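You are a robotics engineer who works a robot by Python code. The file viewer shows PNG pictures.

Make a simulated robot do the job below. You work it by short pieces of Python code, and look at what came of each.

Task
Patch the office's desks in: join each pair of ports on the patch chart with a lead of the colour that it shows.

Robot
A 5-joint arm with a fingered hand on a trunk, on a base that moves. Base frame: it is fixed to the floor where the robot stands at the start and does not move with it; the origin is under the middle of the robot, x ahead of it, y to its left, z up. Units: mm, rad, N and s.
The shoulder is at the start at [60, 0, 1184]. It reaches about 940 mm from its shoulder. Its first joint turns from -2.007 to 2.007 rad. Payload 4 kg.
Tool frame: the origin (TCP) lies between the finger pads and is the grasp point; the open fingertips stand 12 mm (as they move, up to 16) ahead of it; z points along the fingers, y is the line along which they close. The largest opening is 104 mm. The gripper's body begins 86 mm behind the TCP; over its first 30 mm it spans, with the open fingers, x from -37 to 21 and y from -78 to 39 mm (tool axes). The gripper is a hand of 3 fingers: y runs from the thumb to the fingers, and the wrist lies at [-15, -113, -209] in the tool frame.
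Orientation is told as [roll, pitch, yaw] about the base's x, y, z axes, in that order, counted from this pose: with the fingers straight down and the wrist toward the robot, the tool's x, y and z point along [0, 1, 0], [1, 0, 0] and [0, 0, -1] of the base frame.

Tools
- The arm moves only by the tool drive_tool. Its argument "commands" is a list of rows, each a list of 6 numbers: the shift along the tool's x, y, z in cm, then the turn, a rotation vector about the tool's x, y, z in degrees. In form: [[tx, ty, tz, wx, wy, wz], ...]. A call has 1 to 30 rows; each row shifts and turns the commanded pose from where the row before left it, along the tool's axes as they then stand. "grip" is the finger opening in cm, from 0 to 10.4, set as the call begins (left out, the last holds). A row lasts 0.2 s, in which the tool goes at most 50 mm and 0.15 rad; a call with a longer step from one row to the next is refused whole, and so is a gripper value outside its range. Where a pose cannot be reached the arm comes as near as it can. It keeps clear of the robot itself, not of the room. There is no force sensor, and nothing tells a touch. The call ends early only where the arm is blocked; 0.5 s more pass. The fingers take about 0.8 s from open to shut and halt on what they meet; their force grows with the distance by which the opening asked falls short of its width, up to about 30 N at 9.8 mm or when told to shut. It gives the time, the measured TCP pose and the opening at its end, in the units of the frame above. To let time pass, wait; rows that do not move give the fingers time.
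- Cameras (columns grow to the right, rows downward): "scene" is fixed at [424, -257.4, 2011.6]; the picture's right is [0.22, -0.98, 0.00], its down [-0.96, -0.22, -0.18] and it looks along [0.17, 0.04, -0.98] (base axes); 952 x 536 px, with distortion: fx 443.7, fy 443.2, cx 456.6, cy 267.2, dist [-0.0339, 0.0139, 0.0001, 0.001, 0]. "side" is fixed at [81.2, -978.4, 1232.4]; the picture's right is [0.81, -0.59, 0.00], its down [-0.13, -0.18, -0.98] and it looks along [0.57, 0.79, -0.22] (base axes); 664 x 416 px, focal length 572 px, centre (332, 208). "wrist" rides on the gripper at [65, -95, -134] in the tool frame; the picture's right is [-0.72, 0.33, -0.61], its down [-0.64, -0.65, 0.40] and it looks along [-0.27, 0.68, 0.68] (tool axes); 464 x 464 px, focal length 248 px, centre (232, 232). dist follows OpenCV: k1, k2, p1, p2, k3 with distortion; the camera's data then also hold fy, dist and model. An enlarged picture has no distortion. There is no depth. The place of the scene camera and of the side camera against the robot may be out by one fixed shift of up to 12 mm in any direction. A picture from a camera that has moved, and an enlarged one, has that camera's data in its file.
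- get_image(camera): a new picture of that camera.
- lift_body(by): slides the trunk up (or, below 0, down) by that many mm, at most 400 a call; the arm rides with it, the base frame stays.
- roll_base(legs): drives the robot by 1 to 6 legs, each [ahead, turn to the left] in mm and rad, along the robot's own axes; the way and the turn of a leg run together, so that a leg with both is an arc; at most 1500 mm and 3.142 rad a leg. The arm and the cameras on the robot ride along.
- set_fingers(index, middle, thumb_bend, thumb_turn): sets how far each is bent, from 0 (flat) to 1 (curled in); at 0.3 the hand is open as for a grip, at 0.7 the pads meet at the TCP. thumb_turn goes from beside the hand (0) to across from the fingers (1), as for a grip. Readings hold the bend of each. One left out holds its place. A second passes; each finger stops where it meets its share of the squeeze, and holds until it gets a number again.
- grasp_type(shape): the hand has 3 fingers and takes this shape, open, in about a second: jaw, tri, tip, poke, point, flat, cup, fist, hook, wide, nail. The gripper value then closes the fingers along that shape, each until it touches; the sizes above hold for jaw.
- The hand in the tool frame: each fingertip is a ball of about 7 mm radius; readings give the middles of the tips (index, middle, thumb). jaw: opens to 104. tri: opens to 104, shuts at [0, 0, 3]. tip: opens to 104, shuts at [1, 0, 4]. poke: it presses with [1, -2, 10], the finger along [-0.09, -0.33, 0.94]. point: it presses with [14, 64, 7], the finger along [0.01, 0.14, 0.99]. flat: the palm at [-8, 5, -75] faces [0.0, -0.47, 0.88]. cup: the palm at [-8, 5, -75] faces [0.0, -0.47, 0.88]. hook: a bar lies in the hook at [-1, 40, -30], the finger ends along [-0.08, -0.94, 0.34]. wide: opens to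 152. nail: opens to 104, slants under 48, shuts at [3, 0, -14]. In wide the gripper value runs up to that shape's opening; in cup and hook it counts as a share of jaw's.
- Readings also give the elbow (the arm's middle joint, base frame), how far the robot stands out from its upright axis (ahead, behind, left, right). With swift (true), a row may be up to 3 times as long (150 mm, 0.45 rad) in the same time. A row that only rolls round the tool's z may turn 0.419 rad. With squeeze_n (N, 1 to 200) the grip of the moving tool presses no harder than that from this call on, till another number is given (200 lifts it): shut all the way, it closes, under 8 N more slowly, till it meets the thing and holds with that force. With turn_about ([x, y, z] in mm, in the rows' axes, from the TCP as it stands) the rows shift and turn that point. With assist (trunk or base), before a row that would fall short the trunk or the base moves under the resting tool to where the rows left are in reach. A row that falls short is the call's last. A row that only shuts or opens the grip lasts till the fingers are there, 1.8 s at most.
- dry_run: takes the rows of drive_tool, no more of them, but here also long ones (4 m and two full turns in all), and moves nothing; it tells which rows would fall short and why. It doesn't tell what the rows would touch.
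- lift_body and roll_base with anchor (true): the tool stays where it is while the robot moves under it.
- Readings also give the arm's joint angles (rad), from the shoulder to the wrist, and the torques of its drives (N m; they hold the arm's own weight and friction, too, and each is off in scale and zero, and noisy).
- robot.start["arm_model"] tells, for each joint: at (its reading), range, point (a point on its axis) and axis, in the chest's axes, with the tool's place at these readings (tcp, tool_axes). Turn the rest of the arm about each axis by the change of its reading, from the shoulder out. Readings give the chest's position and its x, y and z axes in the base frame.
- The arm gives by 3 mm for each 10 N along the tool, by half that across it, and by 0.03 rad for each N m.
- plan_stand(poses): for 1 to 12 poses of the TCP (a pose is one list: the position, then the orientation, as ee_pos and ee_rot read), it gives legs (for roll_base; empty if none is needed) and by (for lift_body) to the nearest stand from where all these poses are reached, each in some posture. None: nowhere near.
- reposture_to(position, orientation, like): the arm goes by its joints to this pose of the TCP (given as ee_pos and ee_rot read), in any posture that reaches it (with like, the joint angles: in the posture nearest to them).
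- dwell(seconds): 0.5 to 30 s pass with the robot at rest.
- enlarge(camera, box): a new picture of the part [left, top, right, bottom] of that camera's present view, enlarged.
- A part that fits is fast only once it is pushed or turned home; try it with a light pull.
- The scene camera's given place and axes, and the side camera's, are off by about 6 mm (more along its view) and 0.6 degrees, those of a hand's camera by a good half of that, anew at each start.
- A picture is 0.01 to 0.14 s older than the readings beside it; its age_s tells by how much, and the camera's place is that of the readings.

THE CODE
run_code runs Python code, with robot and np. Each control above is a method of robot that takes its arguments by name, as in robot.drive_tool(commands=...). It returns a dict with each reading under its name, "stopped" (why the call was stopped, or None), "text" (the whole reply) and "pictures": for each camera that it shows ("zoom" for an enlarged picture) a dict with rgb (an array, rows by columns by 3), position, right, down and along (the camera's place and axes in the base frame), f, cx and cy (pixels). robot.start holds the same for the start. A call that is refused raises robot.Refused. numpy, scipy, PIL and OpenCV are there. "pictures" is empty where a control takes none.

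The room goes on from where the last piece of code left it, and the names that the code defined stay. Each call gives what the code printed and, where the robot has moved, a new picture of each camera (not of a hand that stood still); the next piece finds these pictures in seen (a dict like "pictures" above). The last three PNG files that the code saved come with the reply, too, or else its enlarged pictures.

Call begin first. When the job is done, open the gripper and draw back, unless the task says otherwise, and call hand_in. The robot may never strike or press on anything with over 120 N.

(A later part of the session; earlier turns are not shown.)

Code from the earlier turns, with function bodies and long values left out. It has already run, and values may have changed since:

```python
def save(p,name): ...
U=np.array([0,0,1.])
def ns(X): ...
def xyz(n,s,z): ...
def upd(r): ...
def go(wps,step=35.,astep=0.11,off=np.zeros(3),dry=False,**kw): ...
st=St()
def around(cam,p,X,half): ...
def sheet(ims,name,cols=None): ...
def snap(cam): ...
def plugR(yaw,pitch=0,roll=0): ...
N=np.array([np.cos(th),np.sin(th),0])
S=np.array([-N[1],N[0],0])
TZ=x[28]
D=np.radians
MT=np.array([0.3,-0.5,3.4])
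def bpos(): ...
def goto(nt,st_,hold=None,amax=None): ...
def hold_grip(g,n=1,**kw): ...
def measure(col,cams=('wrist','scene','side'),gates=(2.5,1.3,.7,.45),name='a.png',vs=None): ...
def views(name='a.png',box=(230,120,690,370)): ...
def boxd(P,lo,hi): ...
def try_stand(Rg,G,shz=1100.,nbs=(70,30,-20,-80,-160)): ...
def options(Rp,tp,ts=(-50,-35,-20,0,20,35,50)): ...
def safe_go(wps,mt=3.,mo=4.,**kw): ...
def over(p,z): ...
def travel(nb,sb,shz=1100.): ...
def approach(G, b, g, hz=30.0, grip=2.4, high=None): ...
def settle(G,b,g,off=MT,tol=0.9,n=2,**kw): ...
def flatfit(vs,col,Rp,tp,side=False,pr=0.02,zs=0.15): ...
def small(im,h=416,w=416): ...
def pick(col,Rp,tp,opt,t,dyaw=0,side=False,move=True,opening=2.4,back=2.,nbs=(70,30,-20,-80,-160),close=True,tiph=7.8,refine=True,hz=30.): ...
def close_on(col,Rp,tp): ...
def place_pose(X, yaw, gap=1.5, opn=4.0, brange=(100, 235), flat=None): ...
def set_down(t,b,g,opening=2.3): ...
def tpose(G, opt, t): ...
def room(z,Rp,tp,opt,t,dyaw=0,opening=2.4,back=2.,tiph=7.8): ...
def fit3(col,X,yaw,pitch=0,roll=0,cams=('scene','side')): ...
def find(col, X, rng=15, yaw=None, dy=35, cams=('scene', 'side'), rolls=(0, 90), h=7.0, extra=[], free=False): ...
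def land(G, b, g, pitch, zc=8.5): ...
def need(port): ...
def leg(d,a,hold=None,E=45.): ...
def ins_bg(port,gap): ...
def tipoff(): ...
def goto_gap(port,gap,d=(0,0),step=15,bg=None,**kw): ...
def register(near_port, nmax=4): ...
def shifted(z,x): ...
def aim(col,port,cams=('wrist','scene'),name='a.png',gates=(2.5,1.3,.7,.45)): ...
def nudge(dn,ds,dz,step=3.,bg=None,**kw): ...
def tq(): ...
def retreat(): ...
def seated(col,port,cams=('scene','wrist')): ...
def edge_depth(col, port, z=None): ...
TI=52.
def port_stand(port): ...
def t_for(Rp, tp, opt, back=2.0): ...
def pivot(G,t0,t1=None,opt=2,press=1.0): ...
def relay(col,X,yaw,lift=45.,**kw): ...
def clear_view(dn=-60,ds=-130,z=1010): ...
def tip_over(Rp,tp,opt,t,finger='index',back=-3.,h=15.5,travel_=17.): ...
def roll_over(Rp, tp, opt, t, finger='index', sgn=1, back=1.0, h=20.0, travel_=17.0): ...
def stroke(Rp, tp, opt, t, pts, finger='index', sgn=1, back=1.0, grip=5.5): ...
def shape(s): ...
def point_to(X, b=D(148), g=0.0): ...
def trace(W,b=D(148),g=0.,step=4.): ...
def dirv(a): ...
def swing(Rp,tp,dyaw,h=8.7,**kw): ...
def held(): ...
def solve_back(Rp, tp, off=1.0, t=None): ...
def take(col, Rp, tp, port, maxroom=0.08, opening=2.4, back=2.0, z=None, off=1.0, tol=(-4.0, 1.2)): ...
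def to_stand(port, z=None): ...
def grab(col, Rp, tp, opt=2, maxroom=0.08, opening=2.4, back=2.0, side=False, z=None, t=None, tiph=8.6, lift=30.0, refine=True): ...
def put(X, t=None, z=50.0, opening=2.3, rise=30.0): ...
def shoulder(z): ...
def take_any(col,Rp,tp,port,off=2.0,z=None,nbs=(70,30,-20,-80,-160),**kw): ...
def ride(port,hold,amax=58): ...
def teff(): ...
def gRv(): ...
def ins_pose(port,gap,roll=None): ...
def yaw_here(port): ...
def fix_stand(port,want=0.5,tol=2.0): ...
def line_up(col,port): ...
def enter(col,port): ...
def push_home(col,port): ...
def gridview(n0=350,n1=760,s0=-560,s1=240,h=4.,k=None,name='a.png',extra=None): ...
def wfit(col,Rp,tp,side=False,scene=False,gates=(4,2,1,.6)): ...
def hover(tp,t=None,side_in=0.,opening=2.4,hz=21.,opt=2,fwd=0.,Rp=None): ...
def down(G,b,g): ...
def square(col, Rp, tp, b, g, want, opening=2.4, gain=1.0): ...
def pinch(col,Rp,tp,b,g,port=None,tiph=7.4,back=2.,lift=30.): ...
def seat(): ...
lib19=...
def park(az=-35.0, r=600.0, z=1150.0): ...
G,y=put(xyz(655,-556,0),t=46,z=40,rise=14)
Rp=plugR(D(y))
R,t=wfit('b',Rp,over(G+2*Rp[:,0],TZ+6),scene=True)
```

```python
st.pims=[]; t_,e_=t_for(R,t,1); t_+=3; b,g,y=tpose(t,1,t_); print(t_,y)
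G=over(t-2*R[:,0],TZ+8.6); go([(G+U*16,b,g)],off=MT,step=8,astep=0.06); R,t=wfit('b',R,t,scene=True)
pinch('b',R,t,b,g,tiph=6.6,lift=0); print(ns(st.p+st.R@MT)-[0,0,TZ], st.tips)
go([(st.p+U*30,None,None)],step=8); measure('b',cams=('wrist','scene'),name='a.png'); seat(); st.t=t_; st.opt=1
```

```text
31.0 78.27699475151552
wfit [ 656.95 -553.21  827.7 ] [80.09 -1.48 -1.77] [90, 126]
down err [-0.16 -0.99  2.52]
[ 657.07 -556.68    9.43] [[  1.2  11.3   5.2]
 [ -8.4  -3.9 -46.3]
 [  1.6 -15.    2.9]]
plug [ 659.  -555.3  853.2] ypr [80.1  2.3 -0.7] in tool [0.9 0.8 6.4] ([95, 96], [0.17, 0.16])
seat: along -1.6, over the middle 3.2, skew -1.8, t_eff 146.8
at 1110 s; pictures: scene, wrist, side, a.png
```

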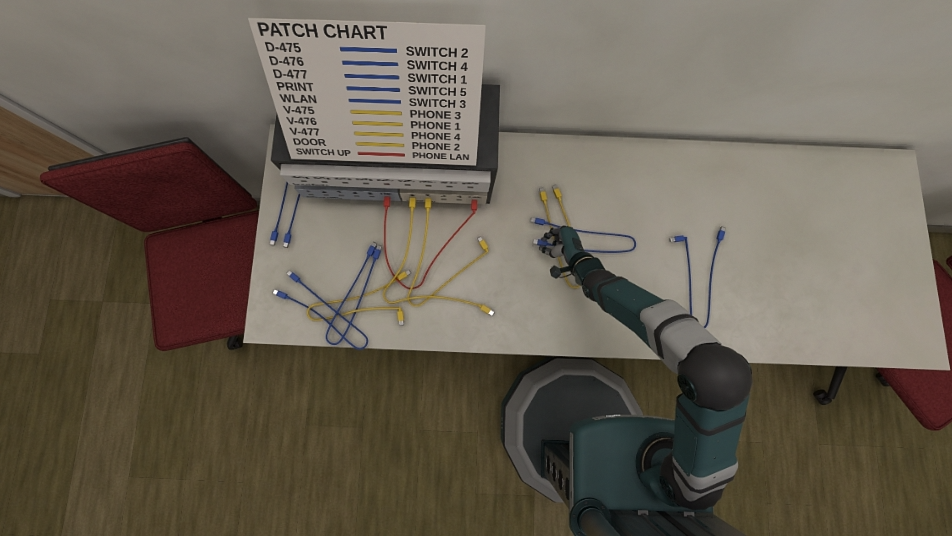

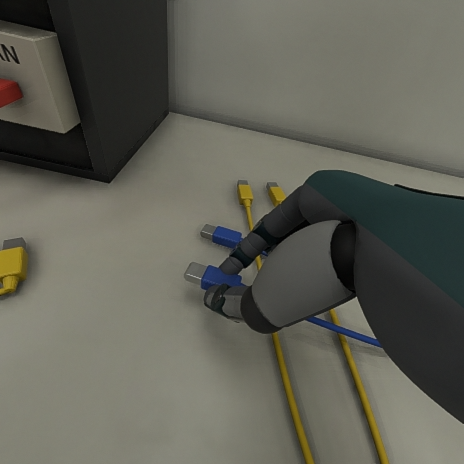

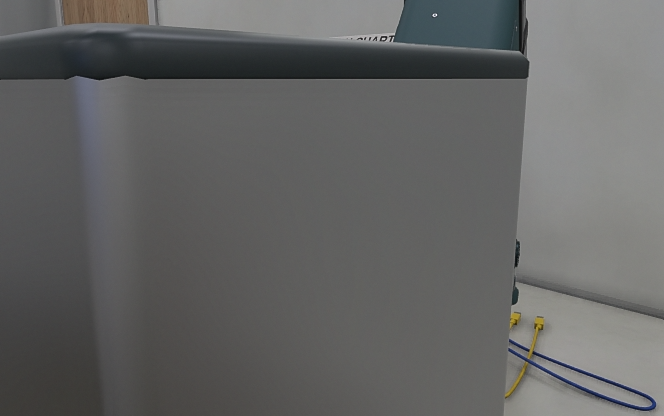

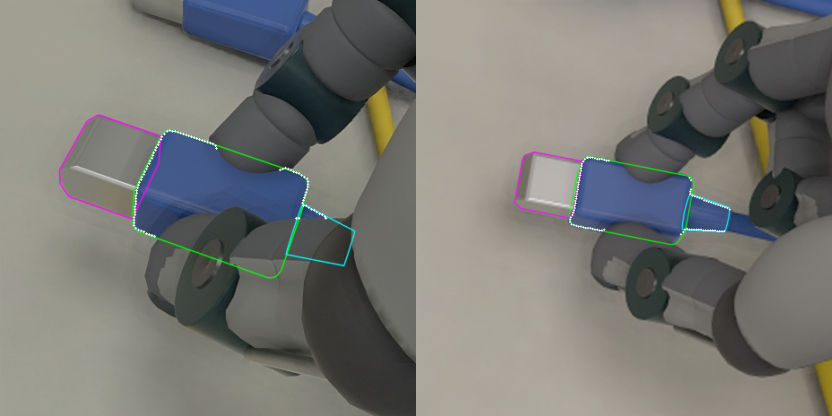

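```python
safe_go([(xyz(690,-590,TZ+170),None,None),(xyz(760,-660,TZ+300),None,None),(xyz(800,-760,TZ+350),None,None)],off=MT,step=22)
measure('b',cams=('wrist',),name=None); seat(); z=views('a.png',(470,120,790,300))
```

```text
plug [ 804.4 -754.8 1168. ] ypr [ 55.2 -15.9   1.9] in tool [1.5 1.9 7.8] ([79], [0.07])
seat: along -1.1, over the middle 4.0, skew 2.3, t_eff 165.1
at 1117 s; pictures: scene, wrist, side, a.png
```

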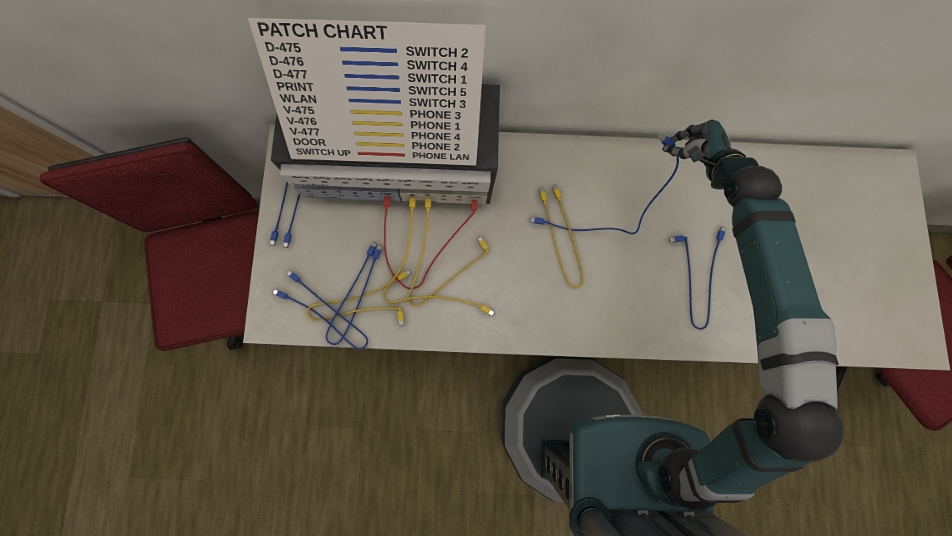

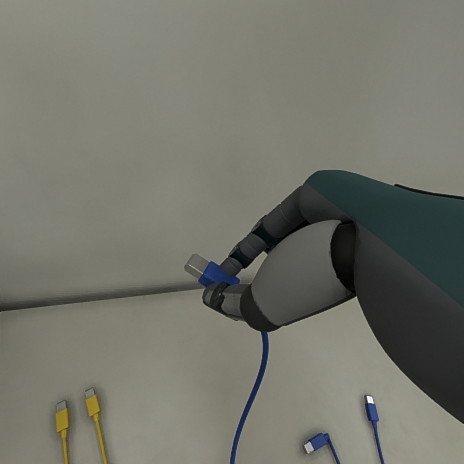

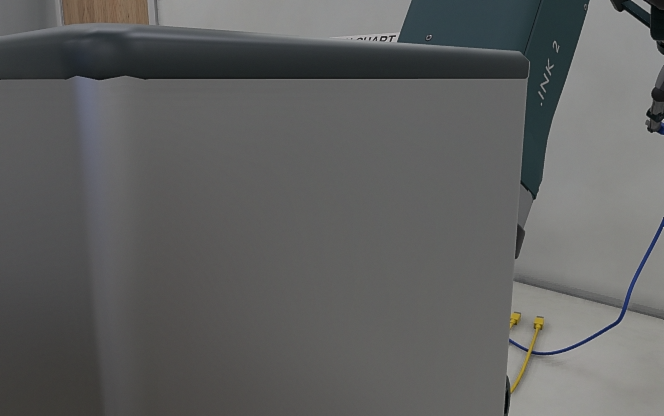

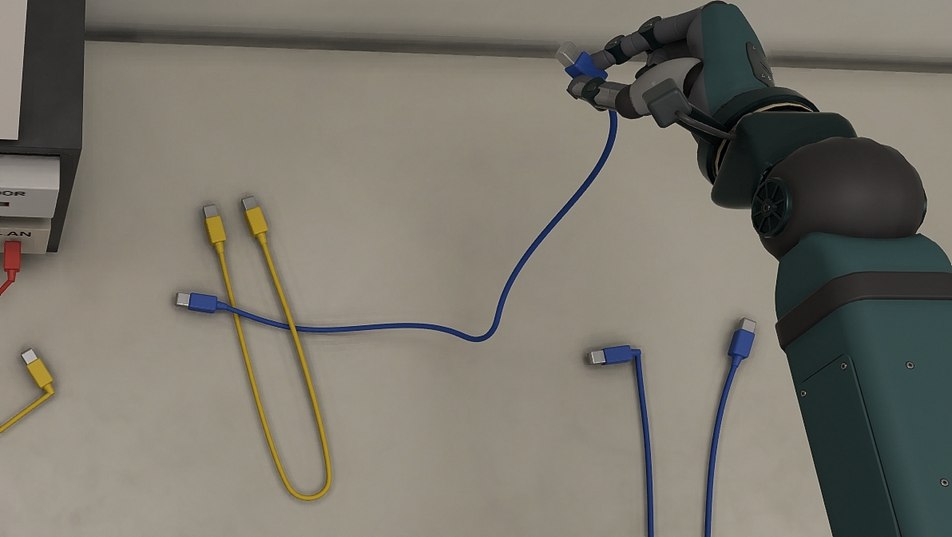

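```python
upd(robot.lift_body(by=150.)); 
safe_go([(xyz(830,-880,TZ+500),None,None)],off=MT,step=22)
print(held()); z=views('a.png',(470,120,790,300))
```

```text
True
at 1121 s; pictures: scene, wrist, side, a.png
```

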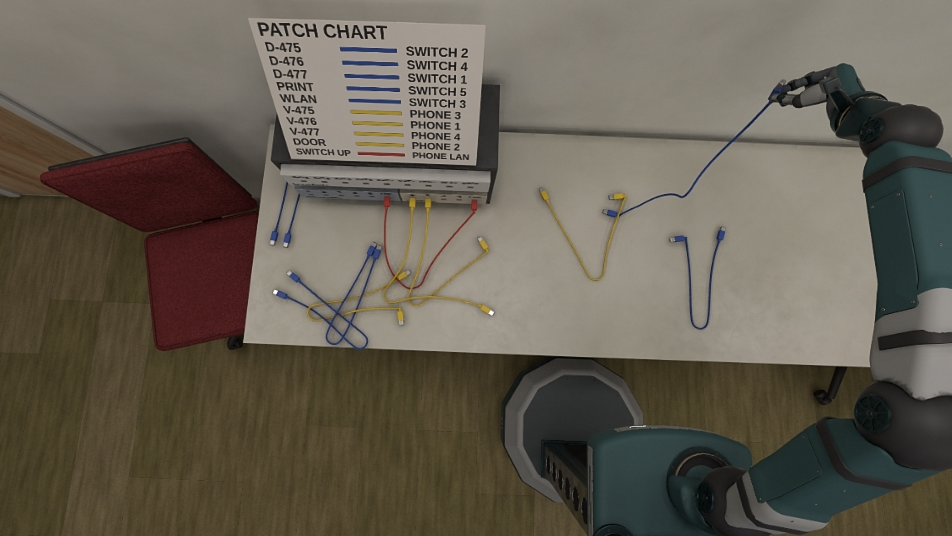

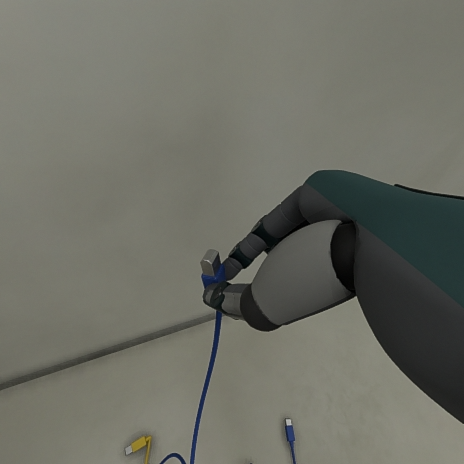

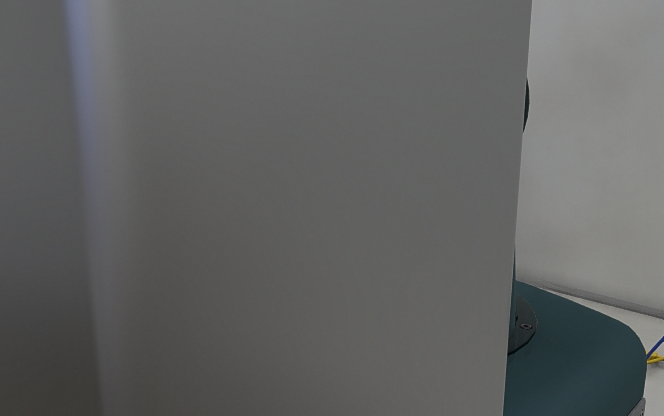

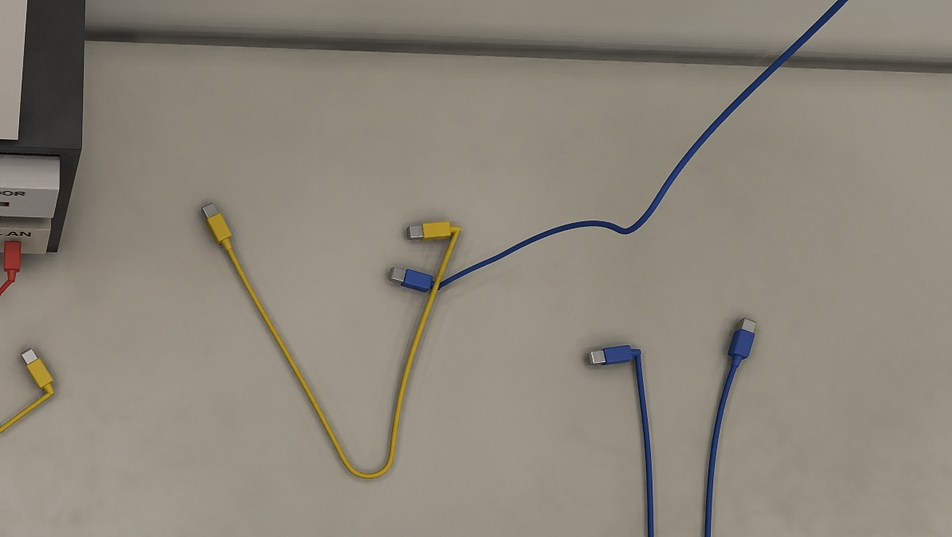

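```python
safe_go([(xyz(790,-800,TZ+520),None,None)],off=MT,step=22)
upd(robot.lift_body(by=80.)); 
print(held()); z=views('a.png',(470,120,790,300)); print(ns(st.p))
```

```text
True
[ 789.65 -800.58 1422.9 ]
at 1125 s; pictures: scene, wrist, side, a.png
```

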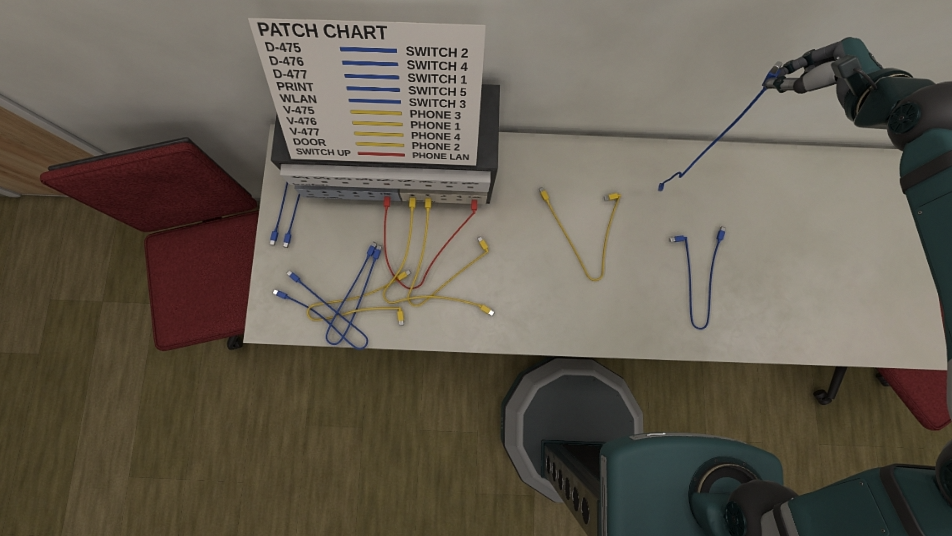

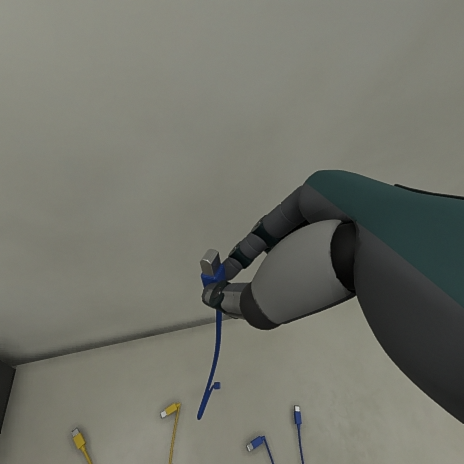

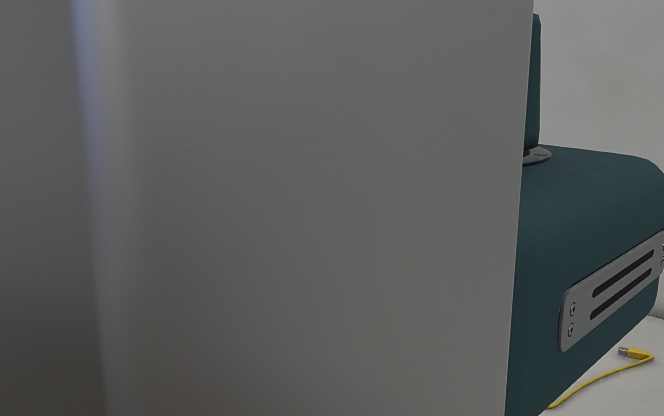

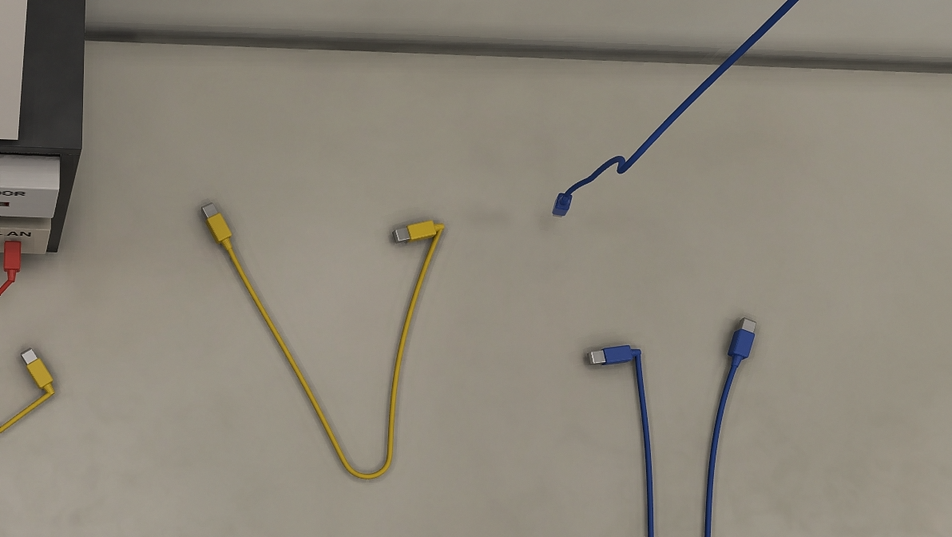

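```python
G=xyz(805,-850,TZ+10.5); b,g,y=tpose(G,1,8); print(y)
safe_go([(xyz(865,-830,TZ+600),None,None)],off=MT,step=22)
upd(robot.lift_body(by=-200.))
safe_go([(xyz(840,-850,TZ+250),b,g),(G+U*60,b,g)],off=MT,step=22,astep=0.08)
z=views('a.png',(520,120,840,300)); print(held()); Rm,tm=st.R@st.gR,st.p
w=snap('wrist'); save(around('wrist',w,st.p,50),'b.png')
```

```text
74.50176268278113
True
at 1137 s; pictures: scene, wrist, side, a.png, b.png
```

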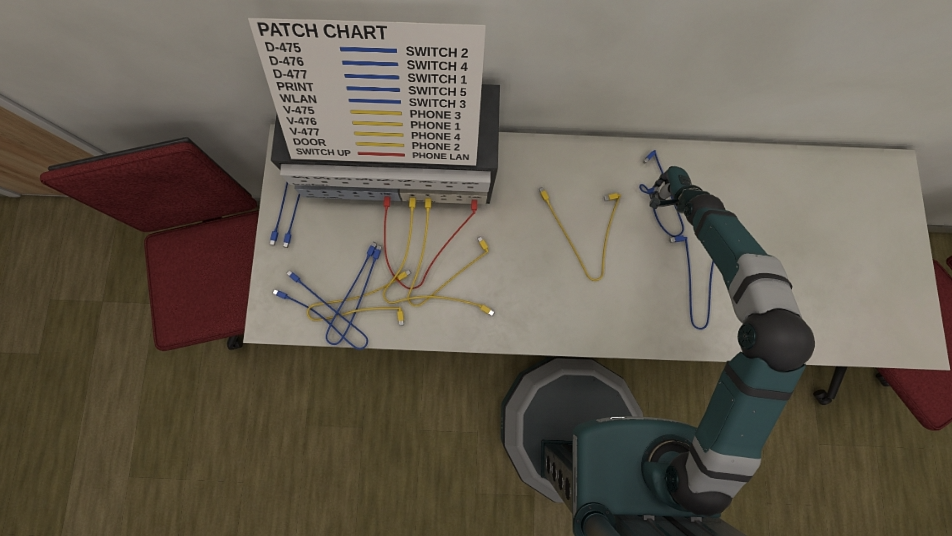

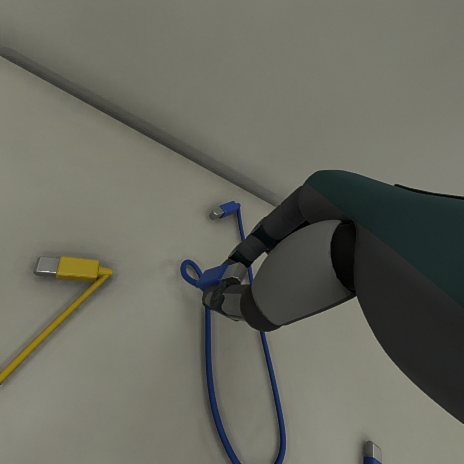

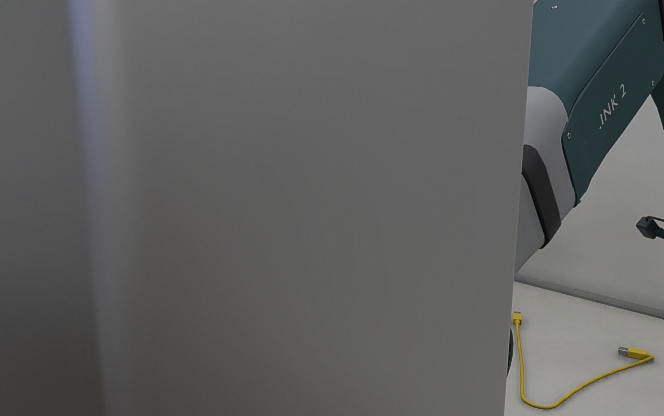

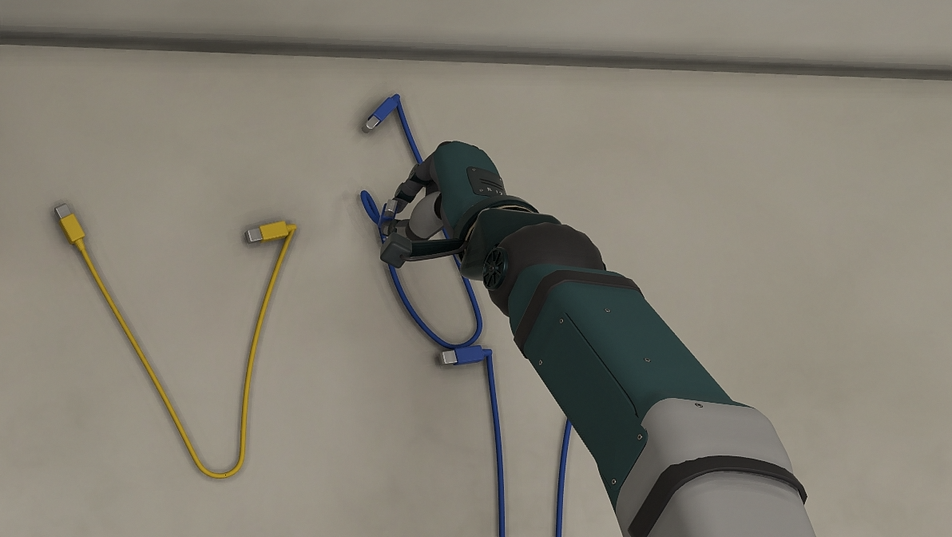

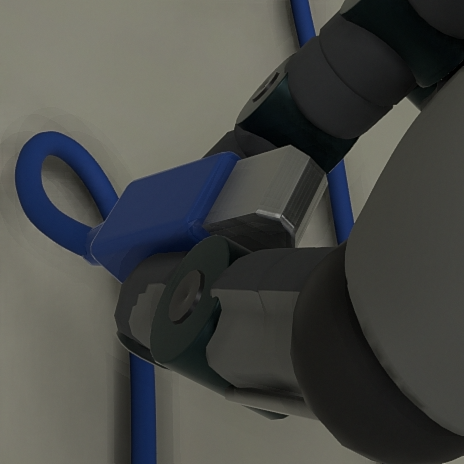

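```python
safe_go([(xyz(850,-820,TZ+130),None,None),(xyz(850,-850,TZ+280),None,None),(xyz(840,-1000,TZ+360),None,None),(xyz(830,-1130,TZ+330),None,None)],off=MT,step=22)
z=views('a.png',(560,100,900,291)); print(held())
w=snap('wrist'); save(around('wrist',w,st.p,50),'b.png')
```

```text
True
at 1143 s; pictures: scene, wrist, side, a.png, b.png
```

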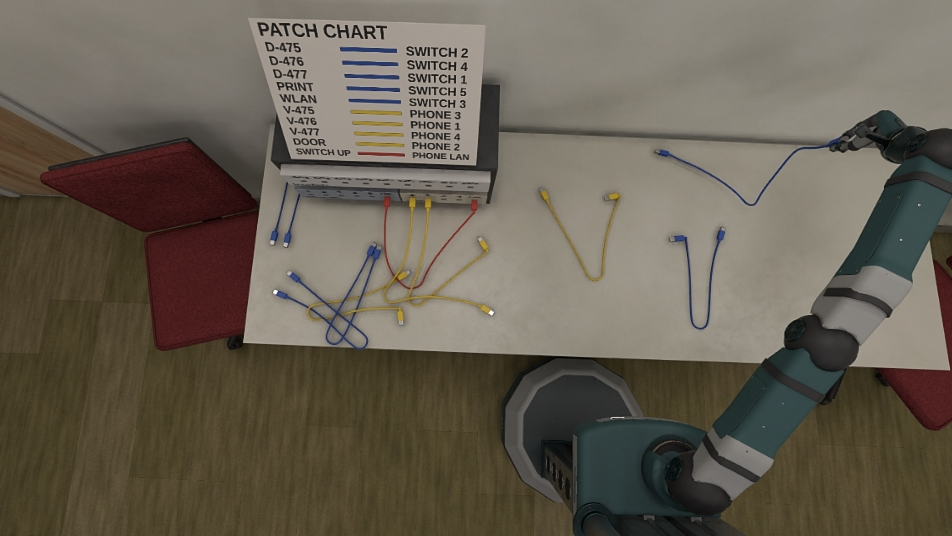

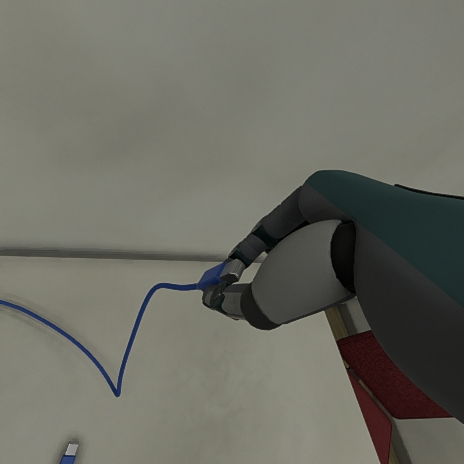

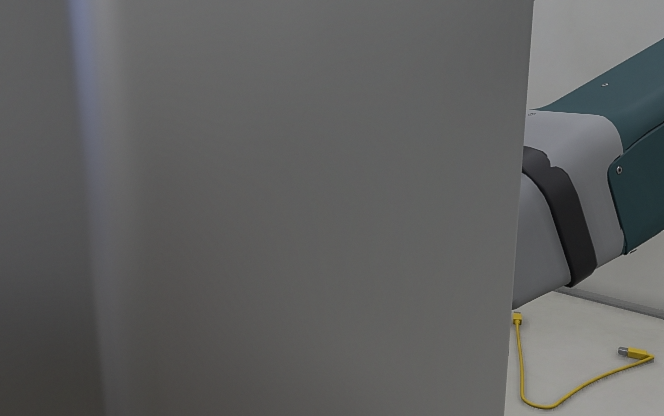

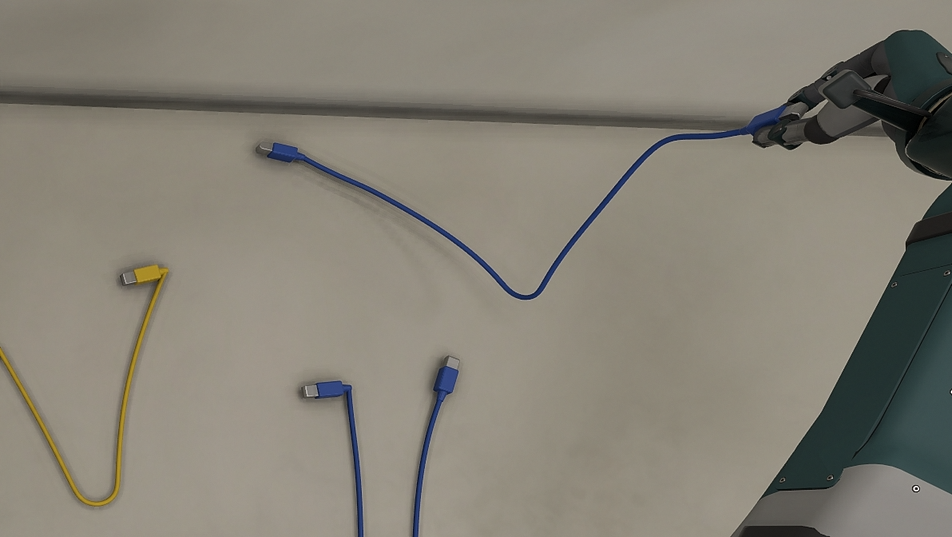

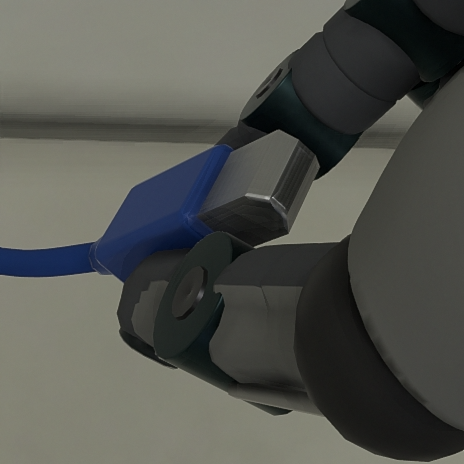

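```python
G=xyz(700,-1280,TZ+12); b,g,y=tpose(G,1,5); print(y)
safe_go([(xyz(770,-1220,TZ+220),b,g),(xyz(725,-1260,TZ+90),b,g),(G+U*20,b,g)],off=MT,step=20,astep=0.08)
go([(G,b,g)],off=MT,step=4); print(ns(st.p+st.R@MT-G))
w=snap('wrist'); a1=around('wrist',w,st.p,50)
hold_grip(2.6,2); go([(st.p+U*40,None,None)],step=9); st.holding=False
w=snap('wrist'); a2=around('wrist',w,st.p-U*40,70); sheet([a1,a2],'b.png')
park(25,z=1150)
z=views('a.png',(520,120,900,334))
```

```text
42.506585299905446
[ 0.1  -1.37 -1.07]
at 1160 s; pictures: scene, wrist, side, b.png, a.png
```

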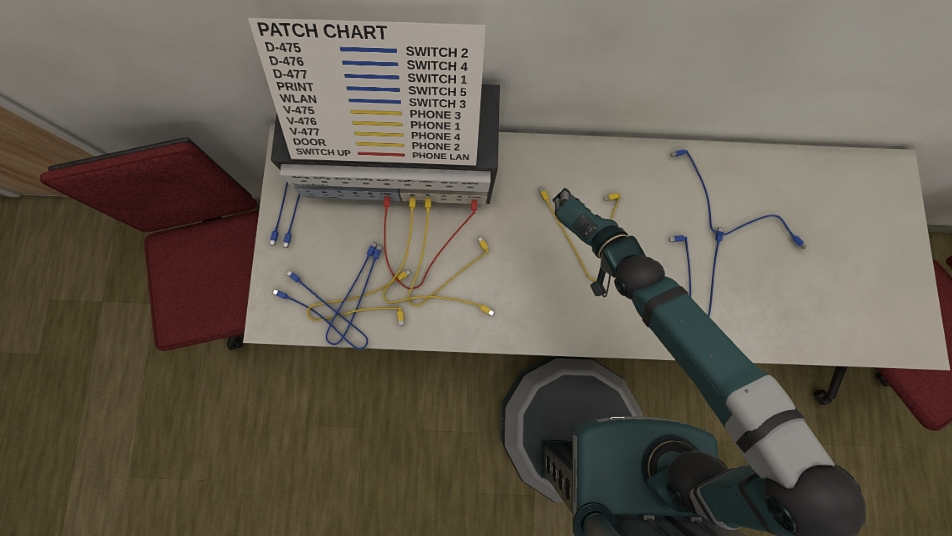

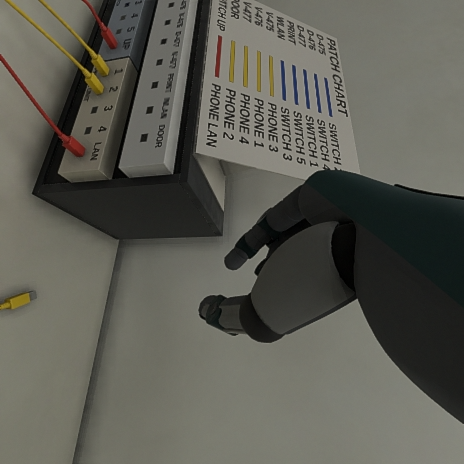

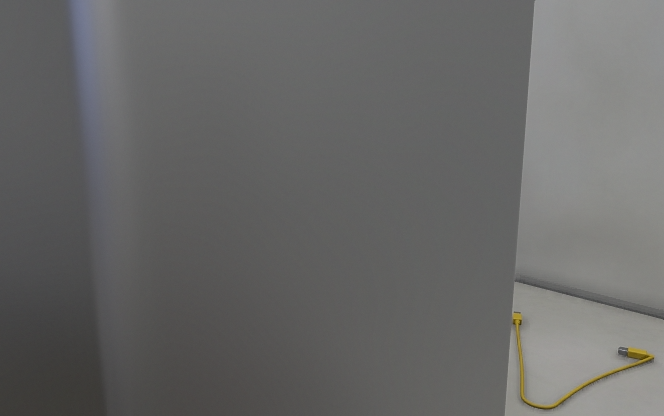

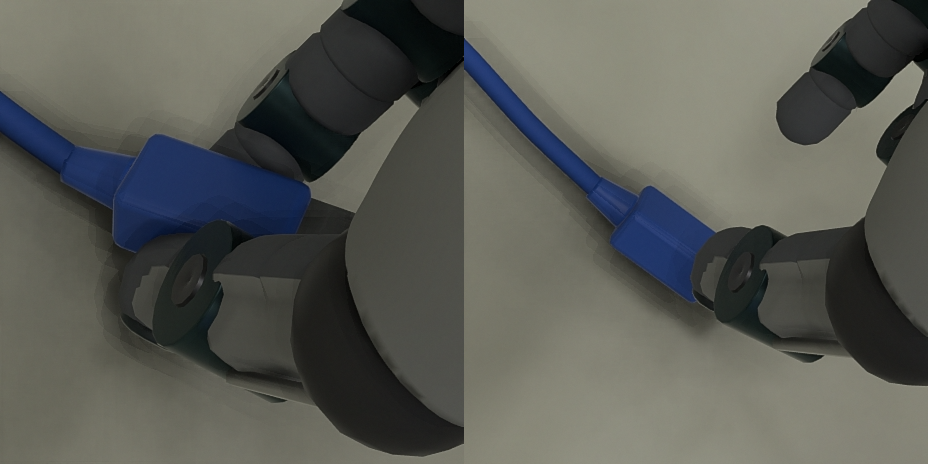

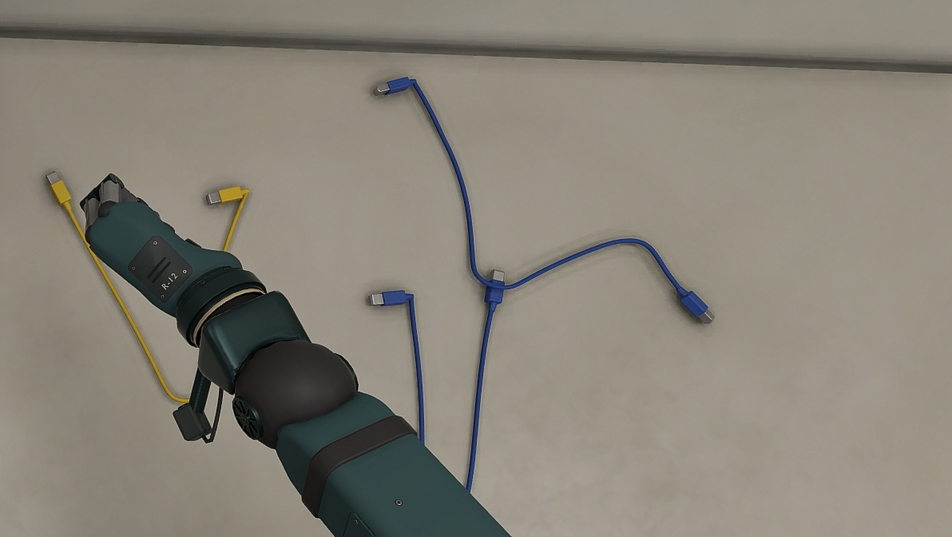

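```python
H0=TZ+8.3
def arc(c,r,a0,a1,n=None,h=None):
    n=n or max(3,int(abs(a1-a0)/8)+1); return [over(xyz(c[0],c[1],0)+r*dirv(D(a)),h or H0) for a in np.linspace(a0,a1,n)]
shoulder(1180)
trace(arc((485,-155),232,-84,-111),step=6)
trace(arc((480,-225),232,-44,-100),step=6)
park(-10,z=1100)
o=gridview(340,860,-860,-120,name='a.png')
```

```text
down err [-1.02  0.54 -0.8 ]
down err [ 1.1   1.58 -0.77]
at 1200 s; pictures: scene, wrist, side, a.png
```

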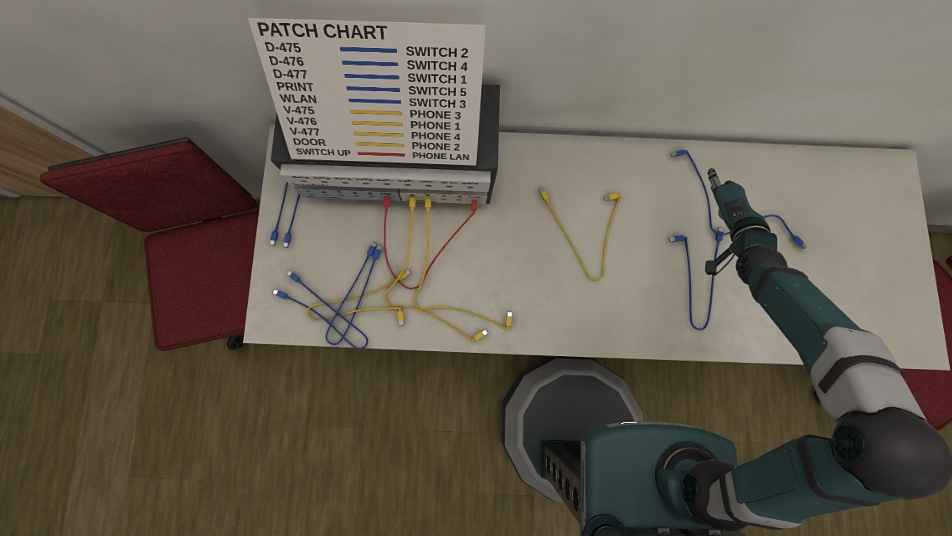

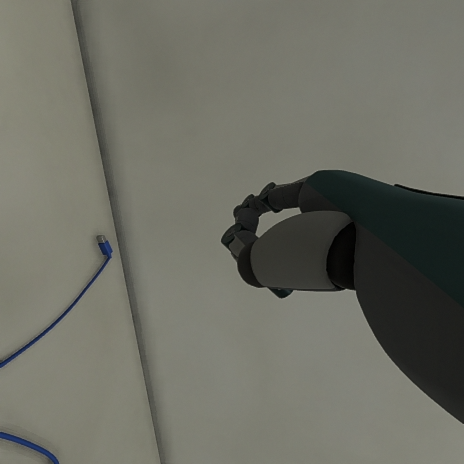

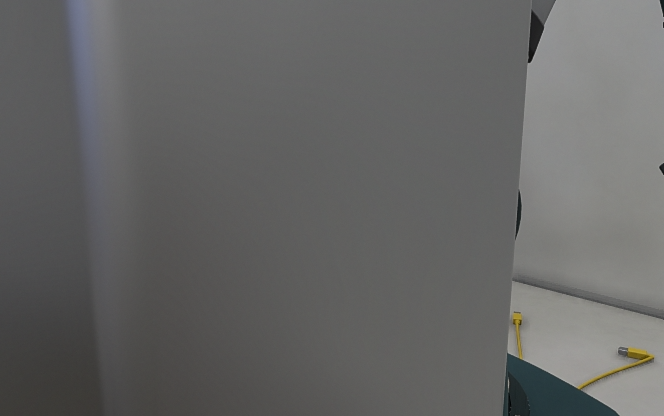

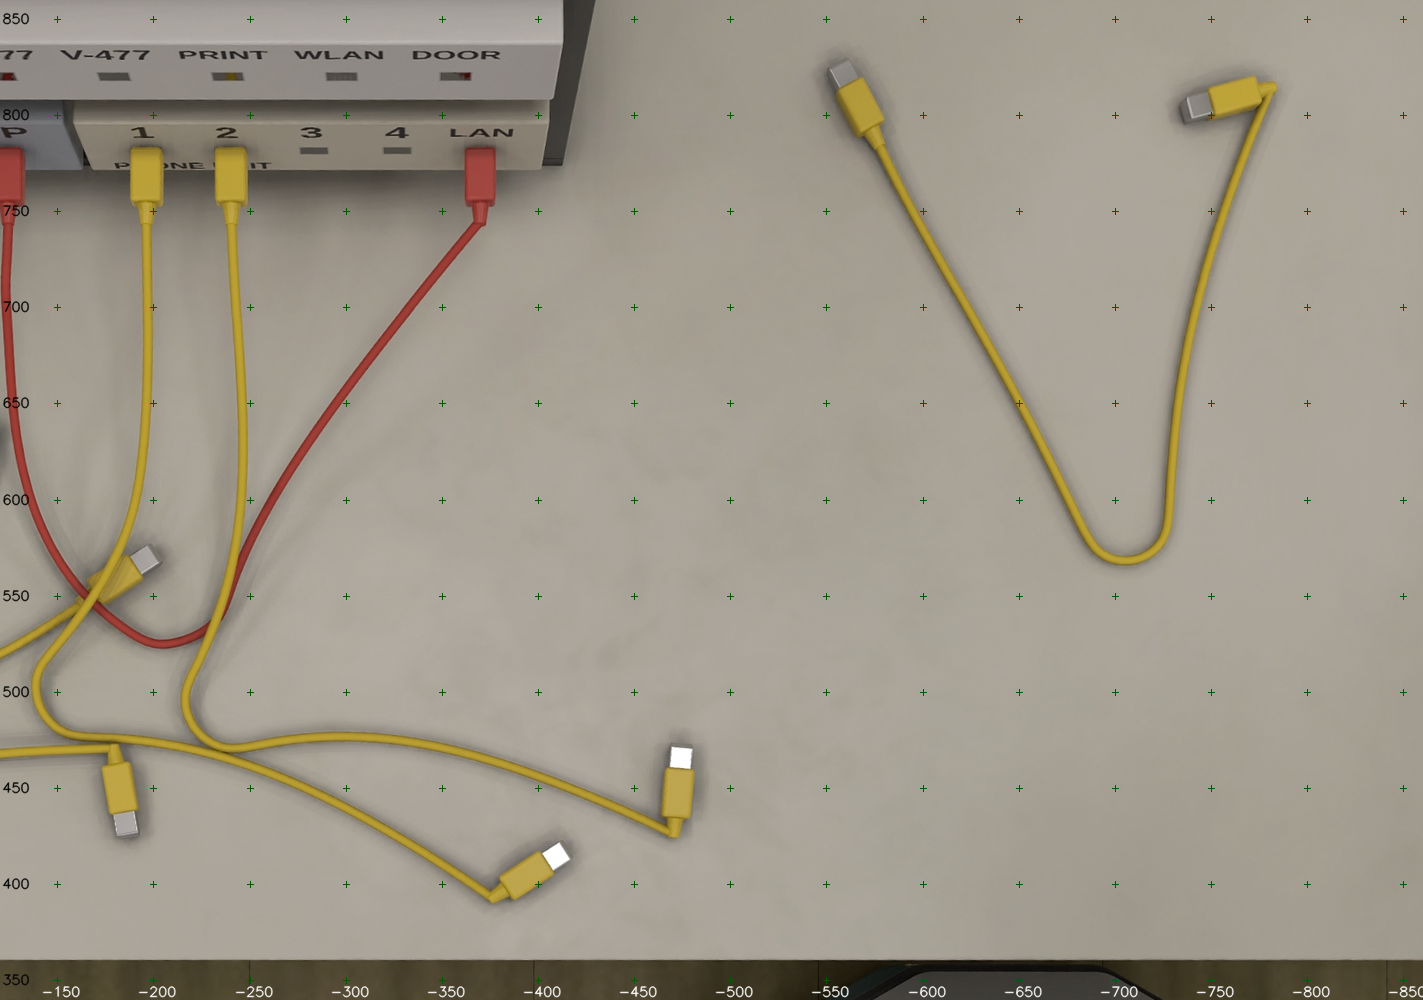

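```python
trace([xyz(592,-706,H0),xyz(572,-690,H0),xyz(520,-535,H0)],step=6)
park(-25,z=1100); print(port_stand('P3'))
o=gridview(340,860,-860,-120,name='a.png')
```

```text
down err [-0.02  0.17 -0.98]
(70, np.float64(-847.9418716242141))
at 1222 s; pictures: scene, wrist, side, a.png
```

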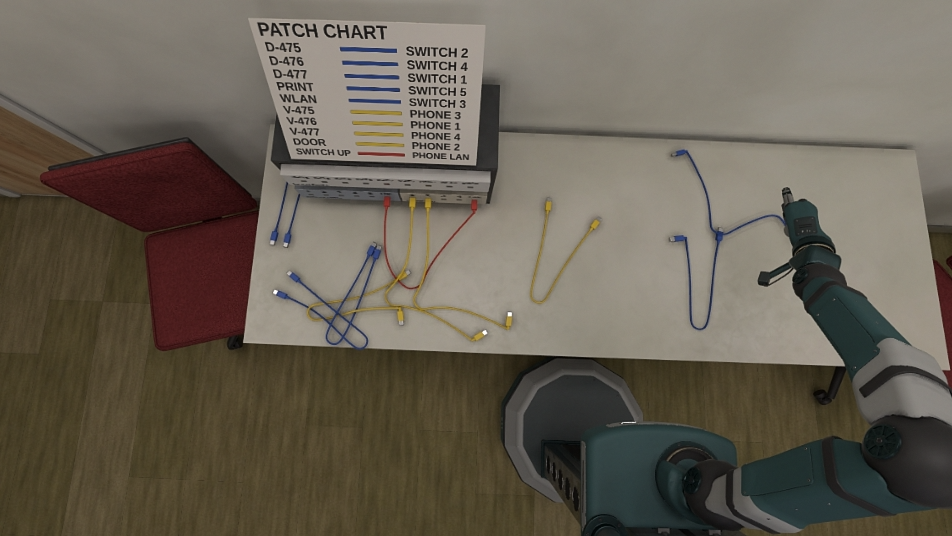

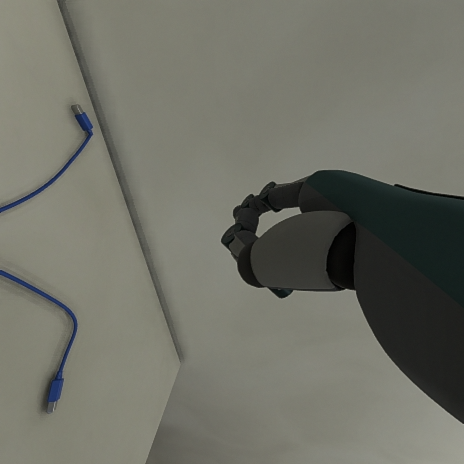

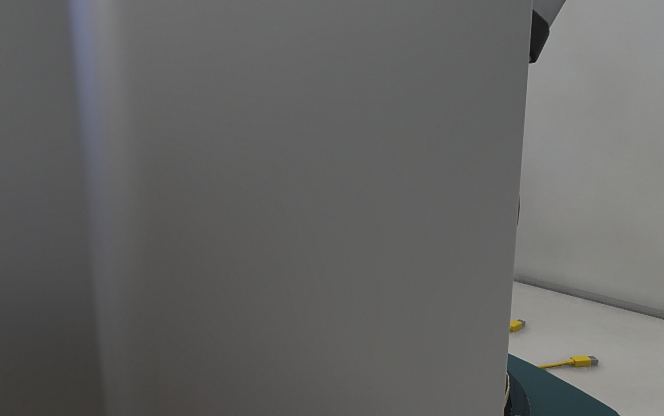

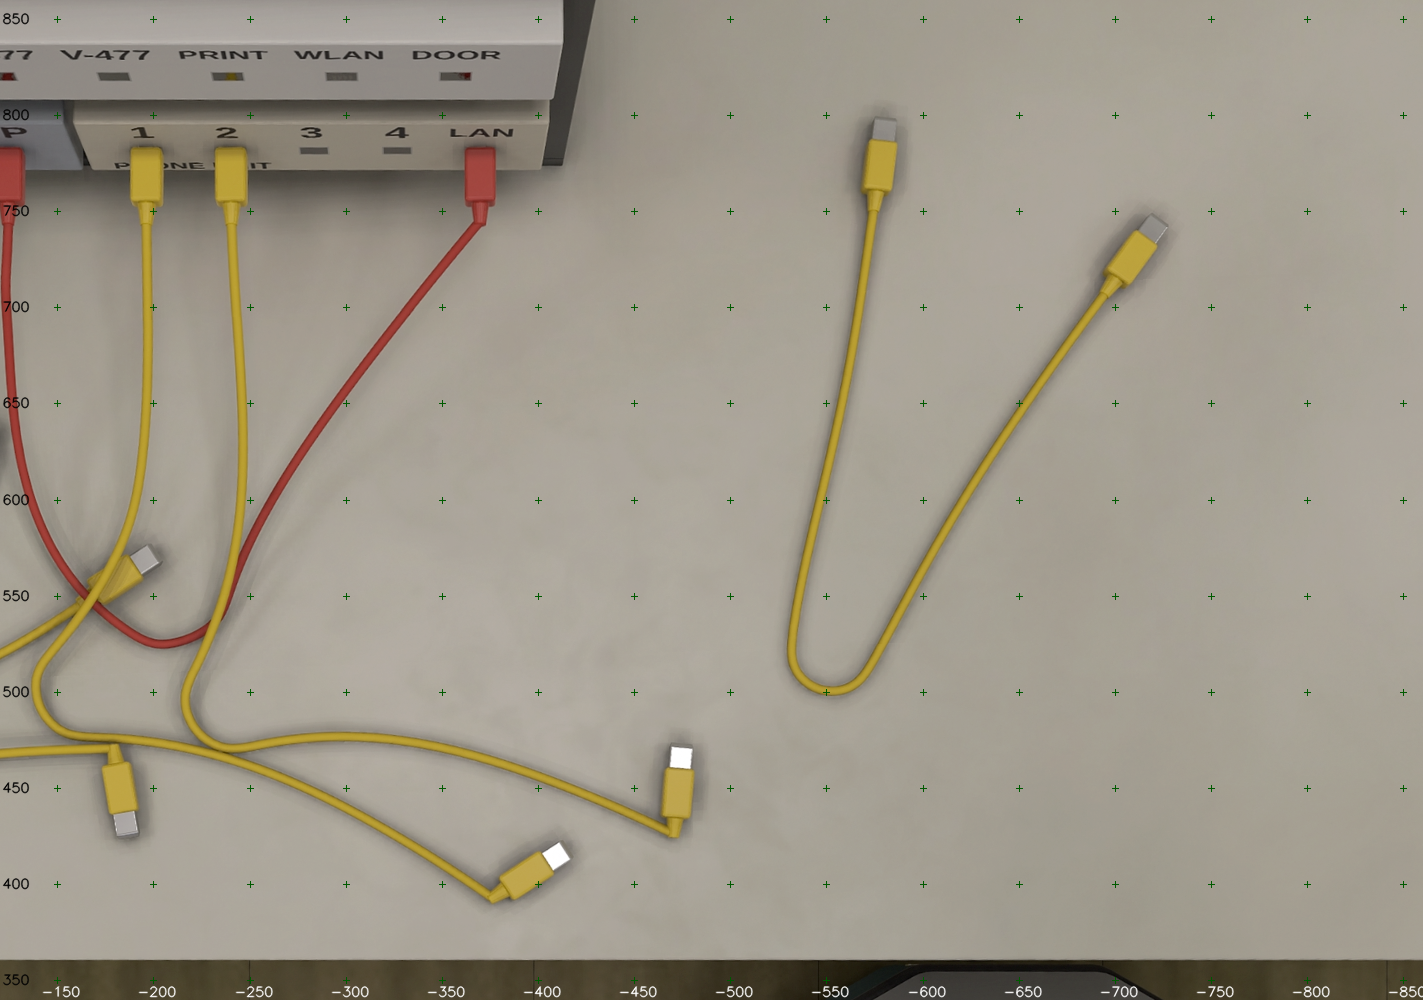

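```python
trace([xyz(524,-551,H0),xyz(527,-485,H0)],step=6)
park(0,z=1100); goto(70,-848); shoulder(1080); print(bpos()); park(-25,z=1100)
R,t=find('y',xyz(765,-580,TZ+6),rng=25,yaw=-17,dy=20,cams=('scene',),rolls=(0,)); print(tpose(t,2,TI)[2])
o=gridview(340,860,-860,-120,name='a.png')
```

```text
down err [-0.79 -1.05  0.23]
(np.float64(69.02835881827669), np.float64(-847.3710731898129), np.float64(0.003973784921857959))
found y [ 760.36 -575.64  825.91] ypr [-19.45  -2.21  -1.85] det 0.93 n [149] score 135
-18.16299439348292
at 1250 s; pictures: scene, wrist, side, a.png
```

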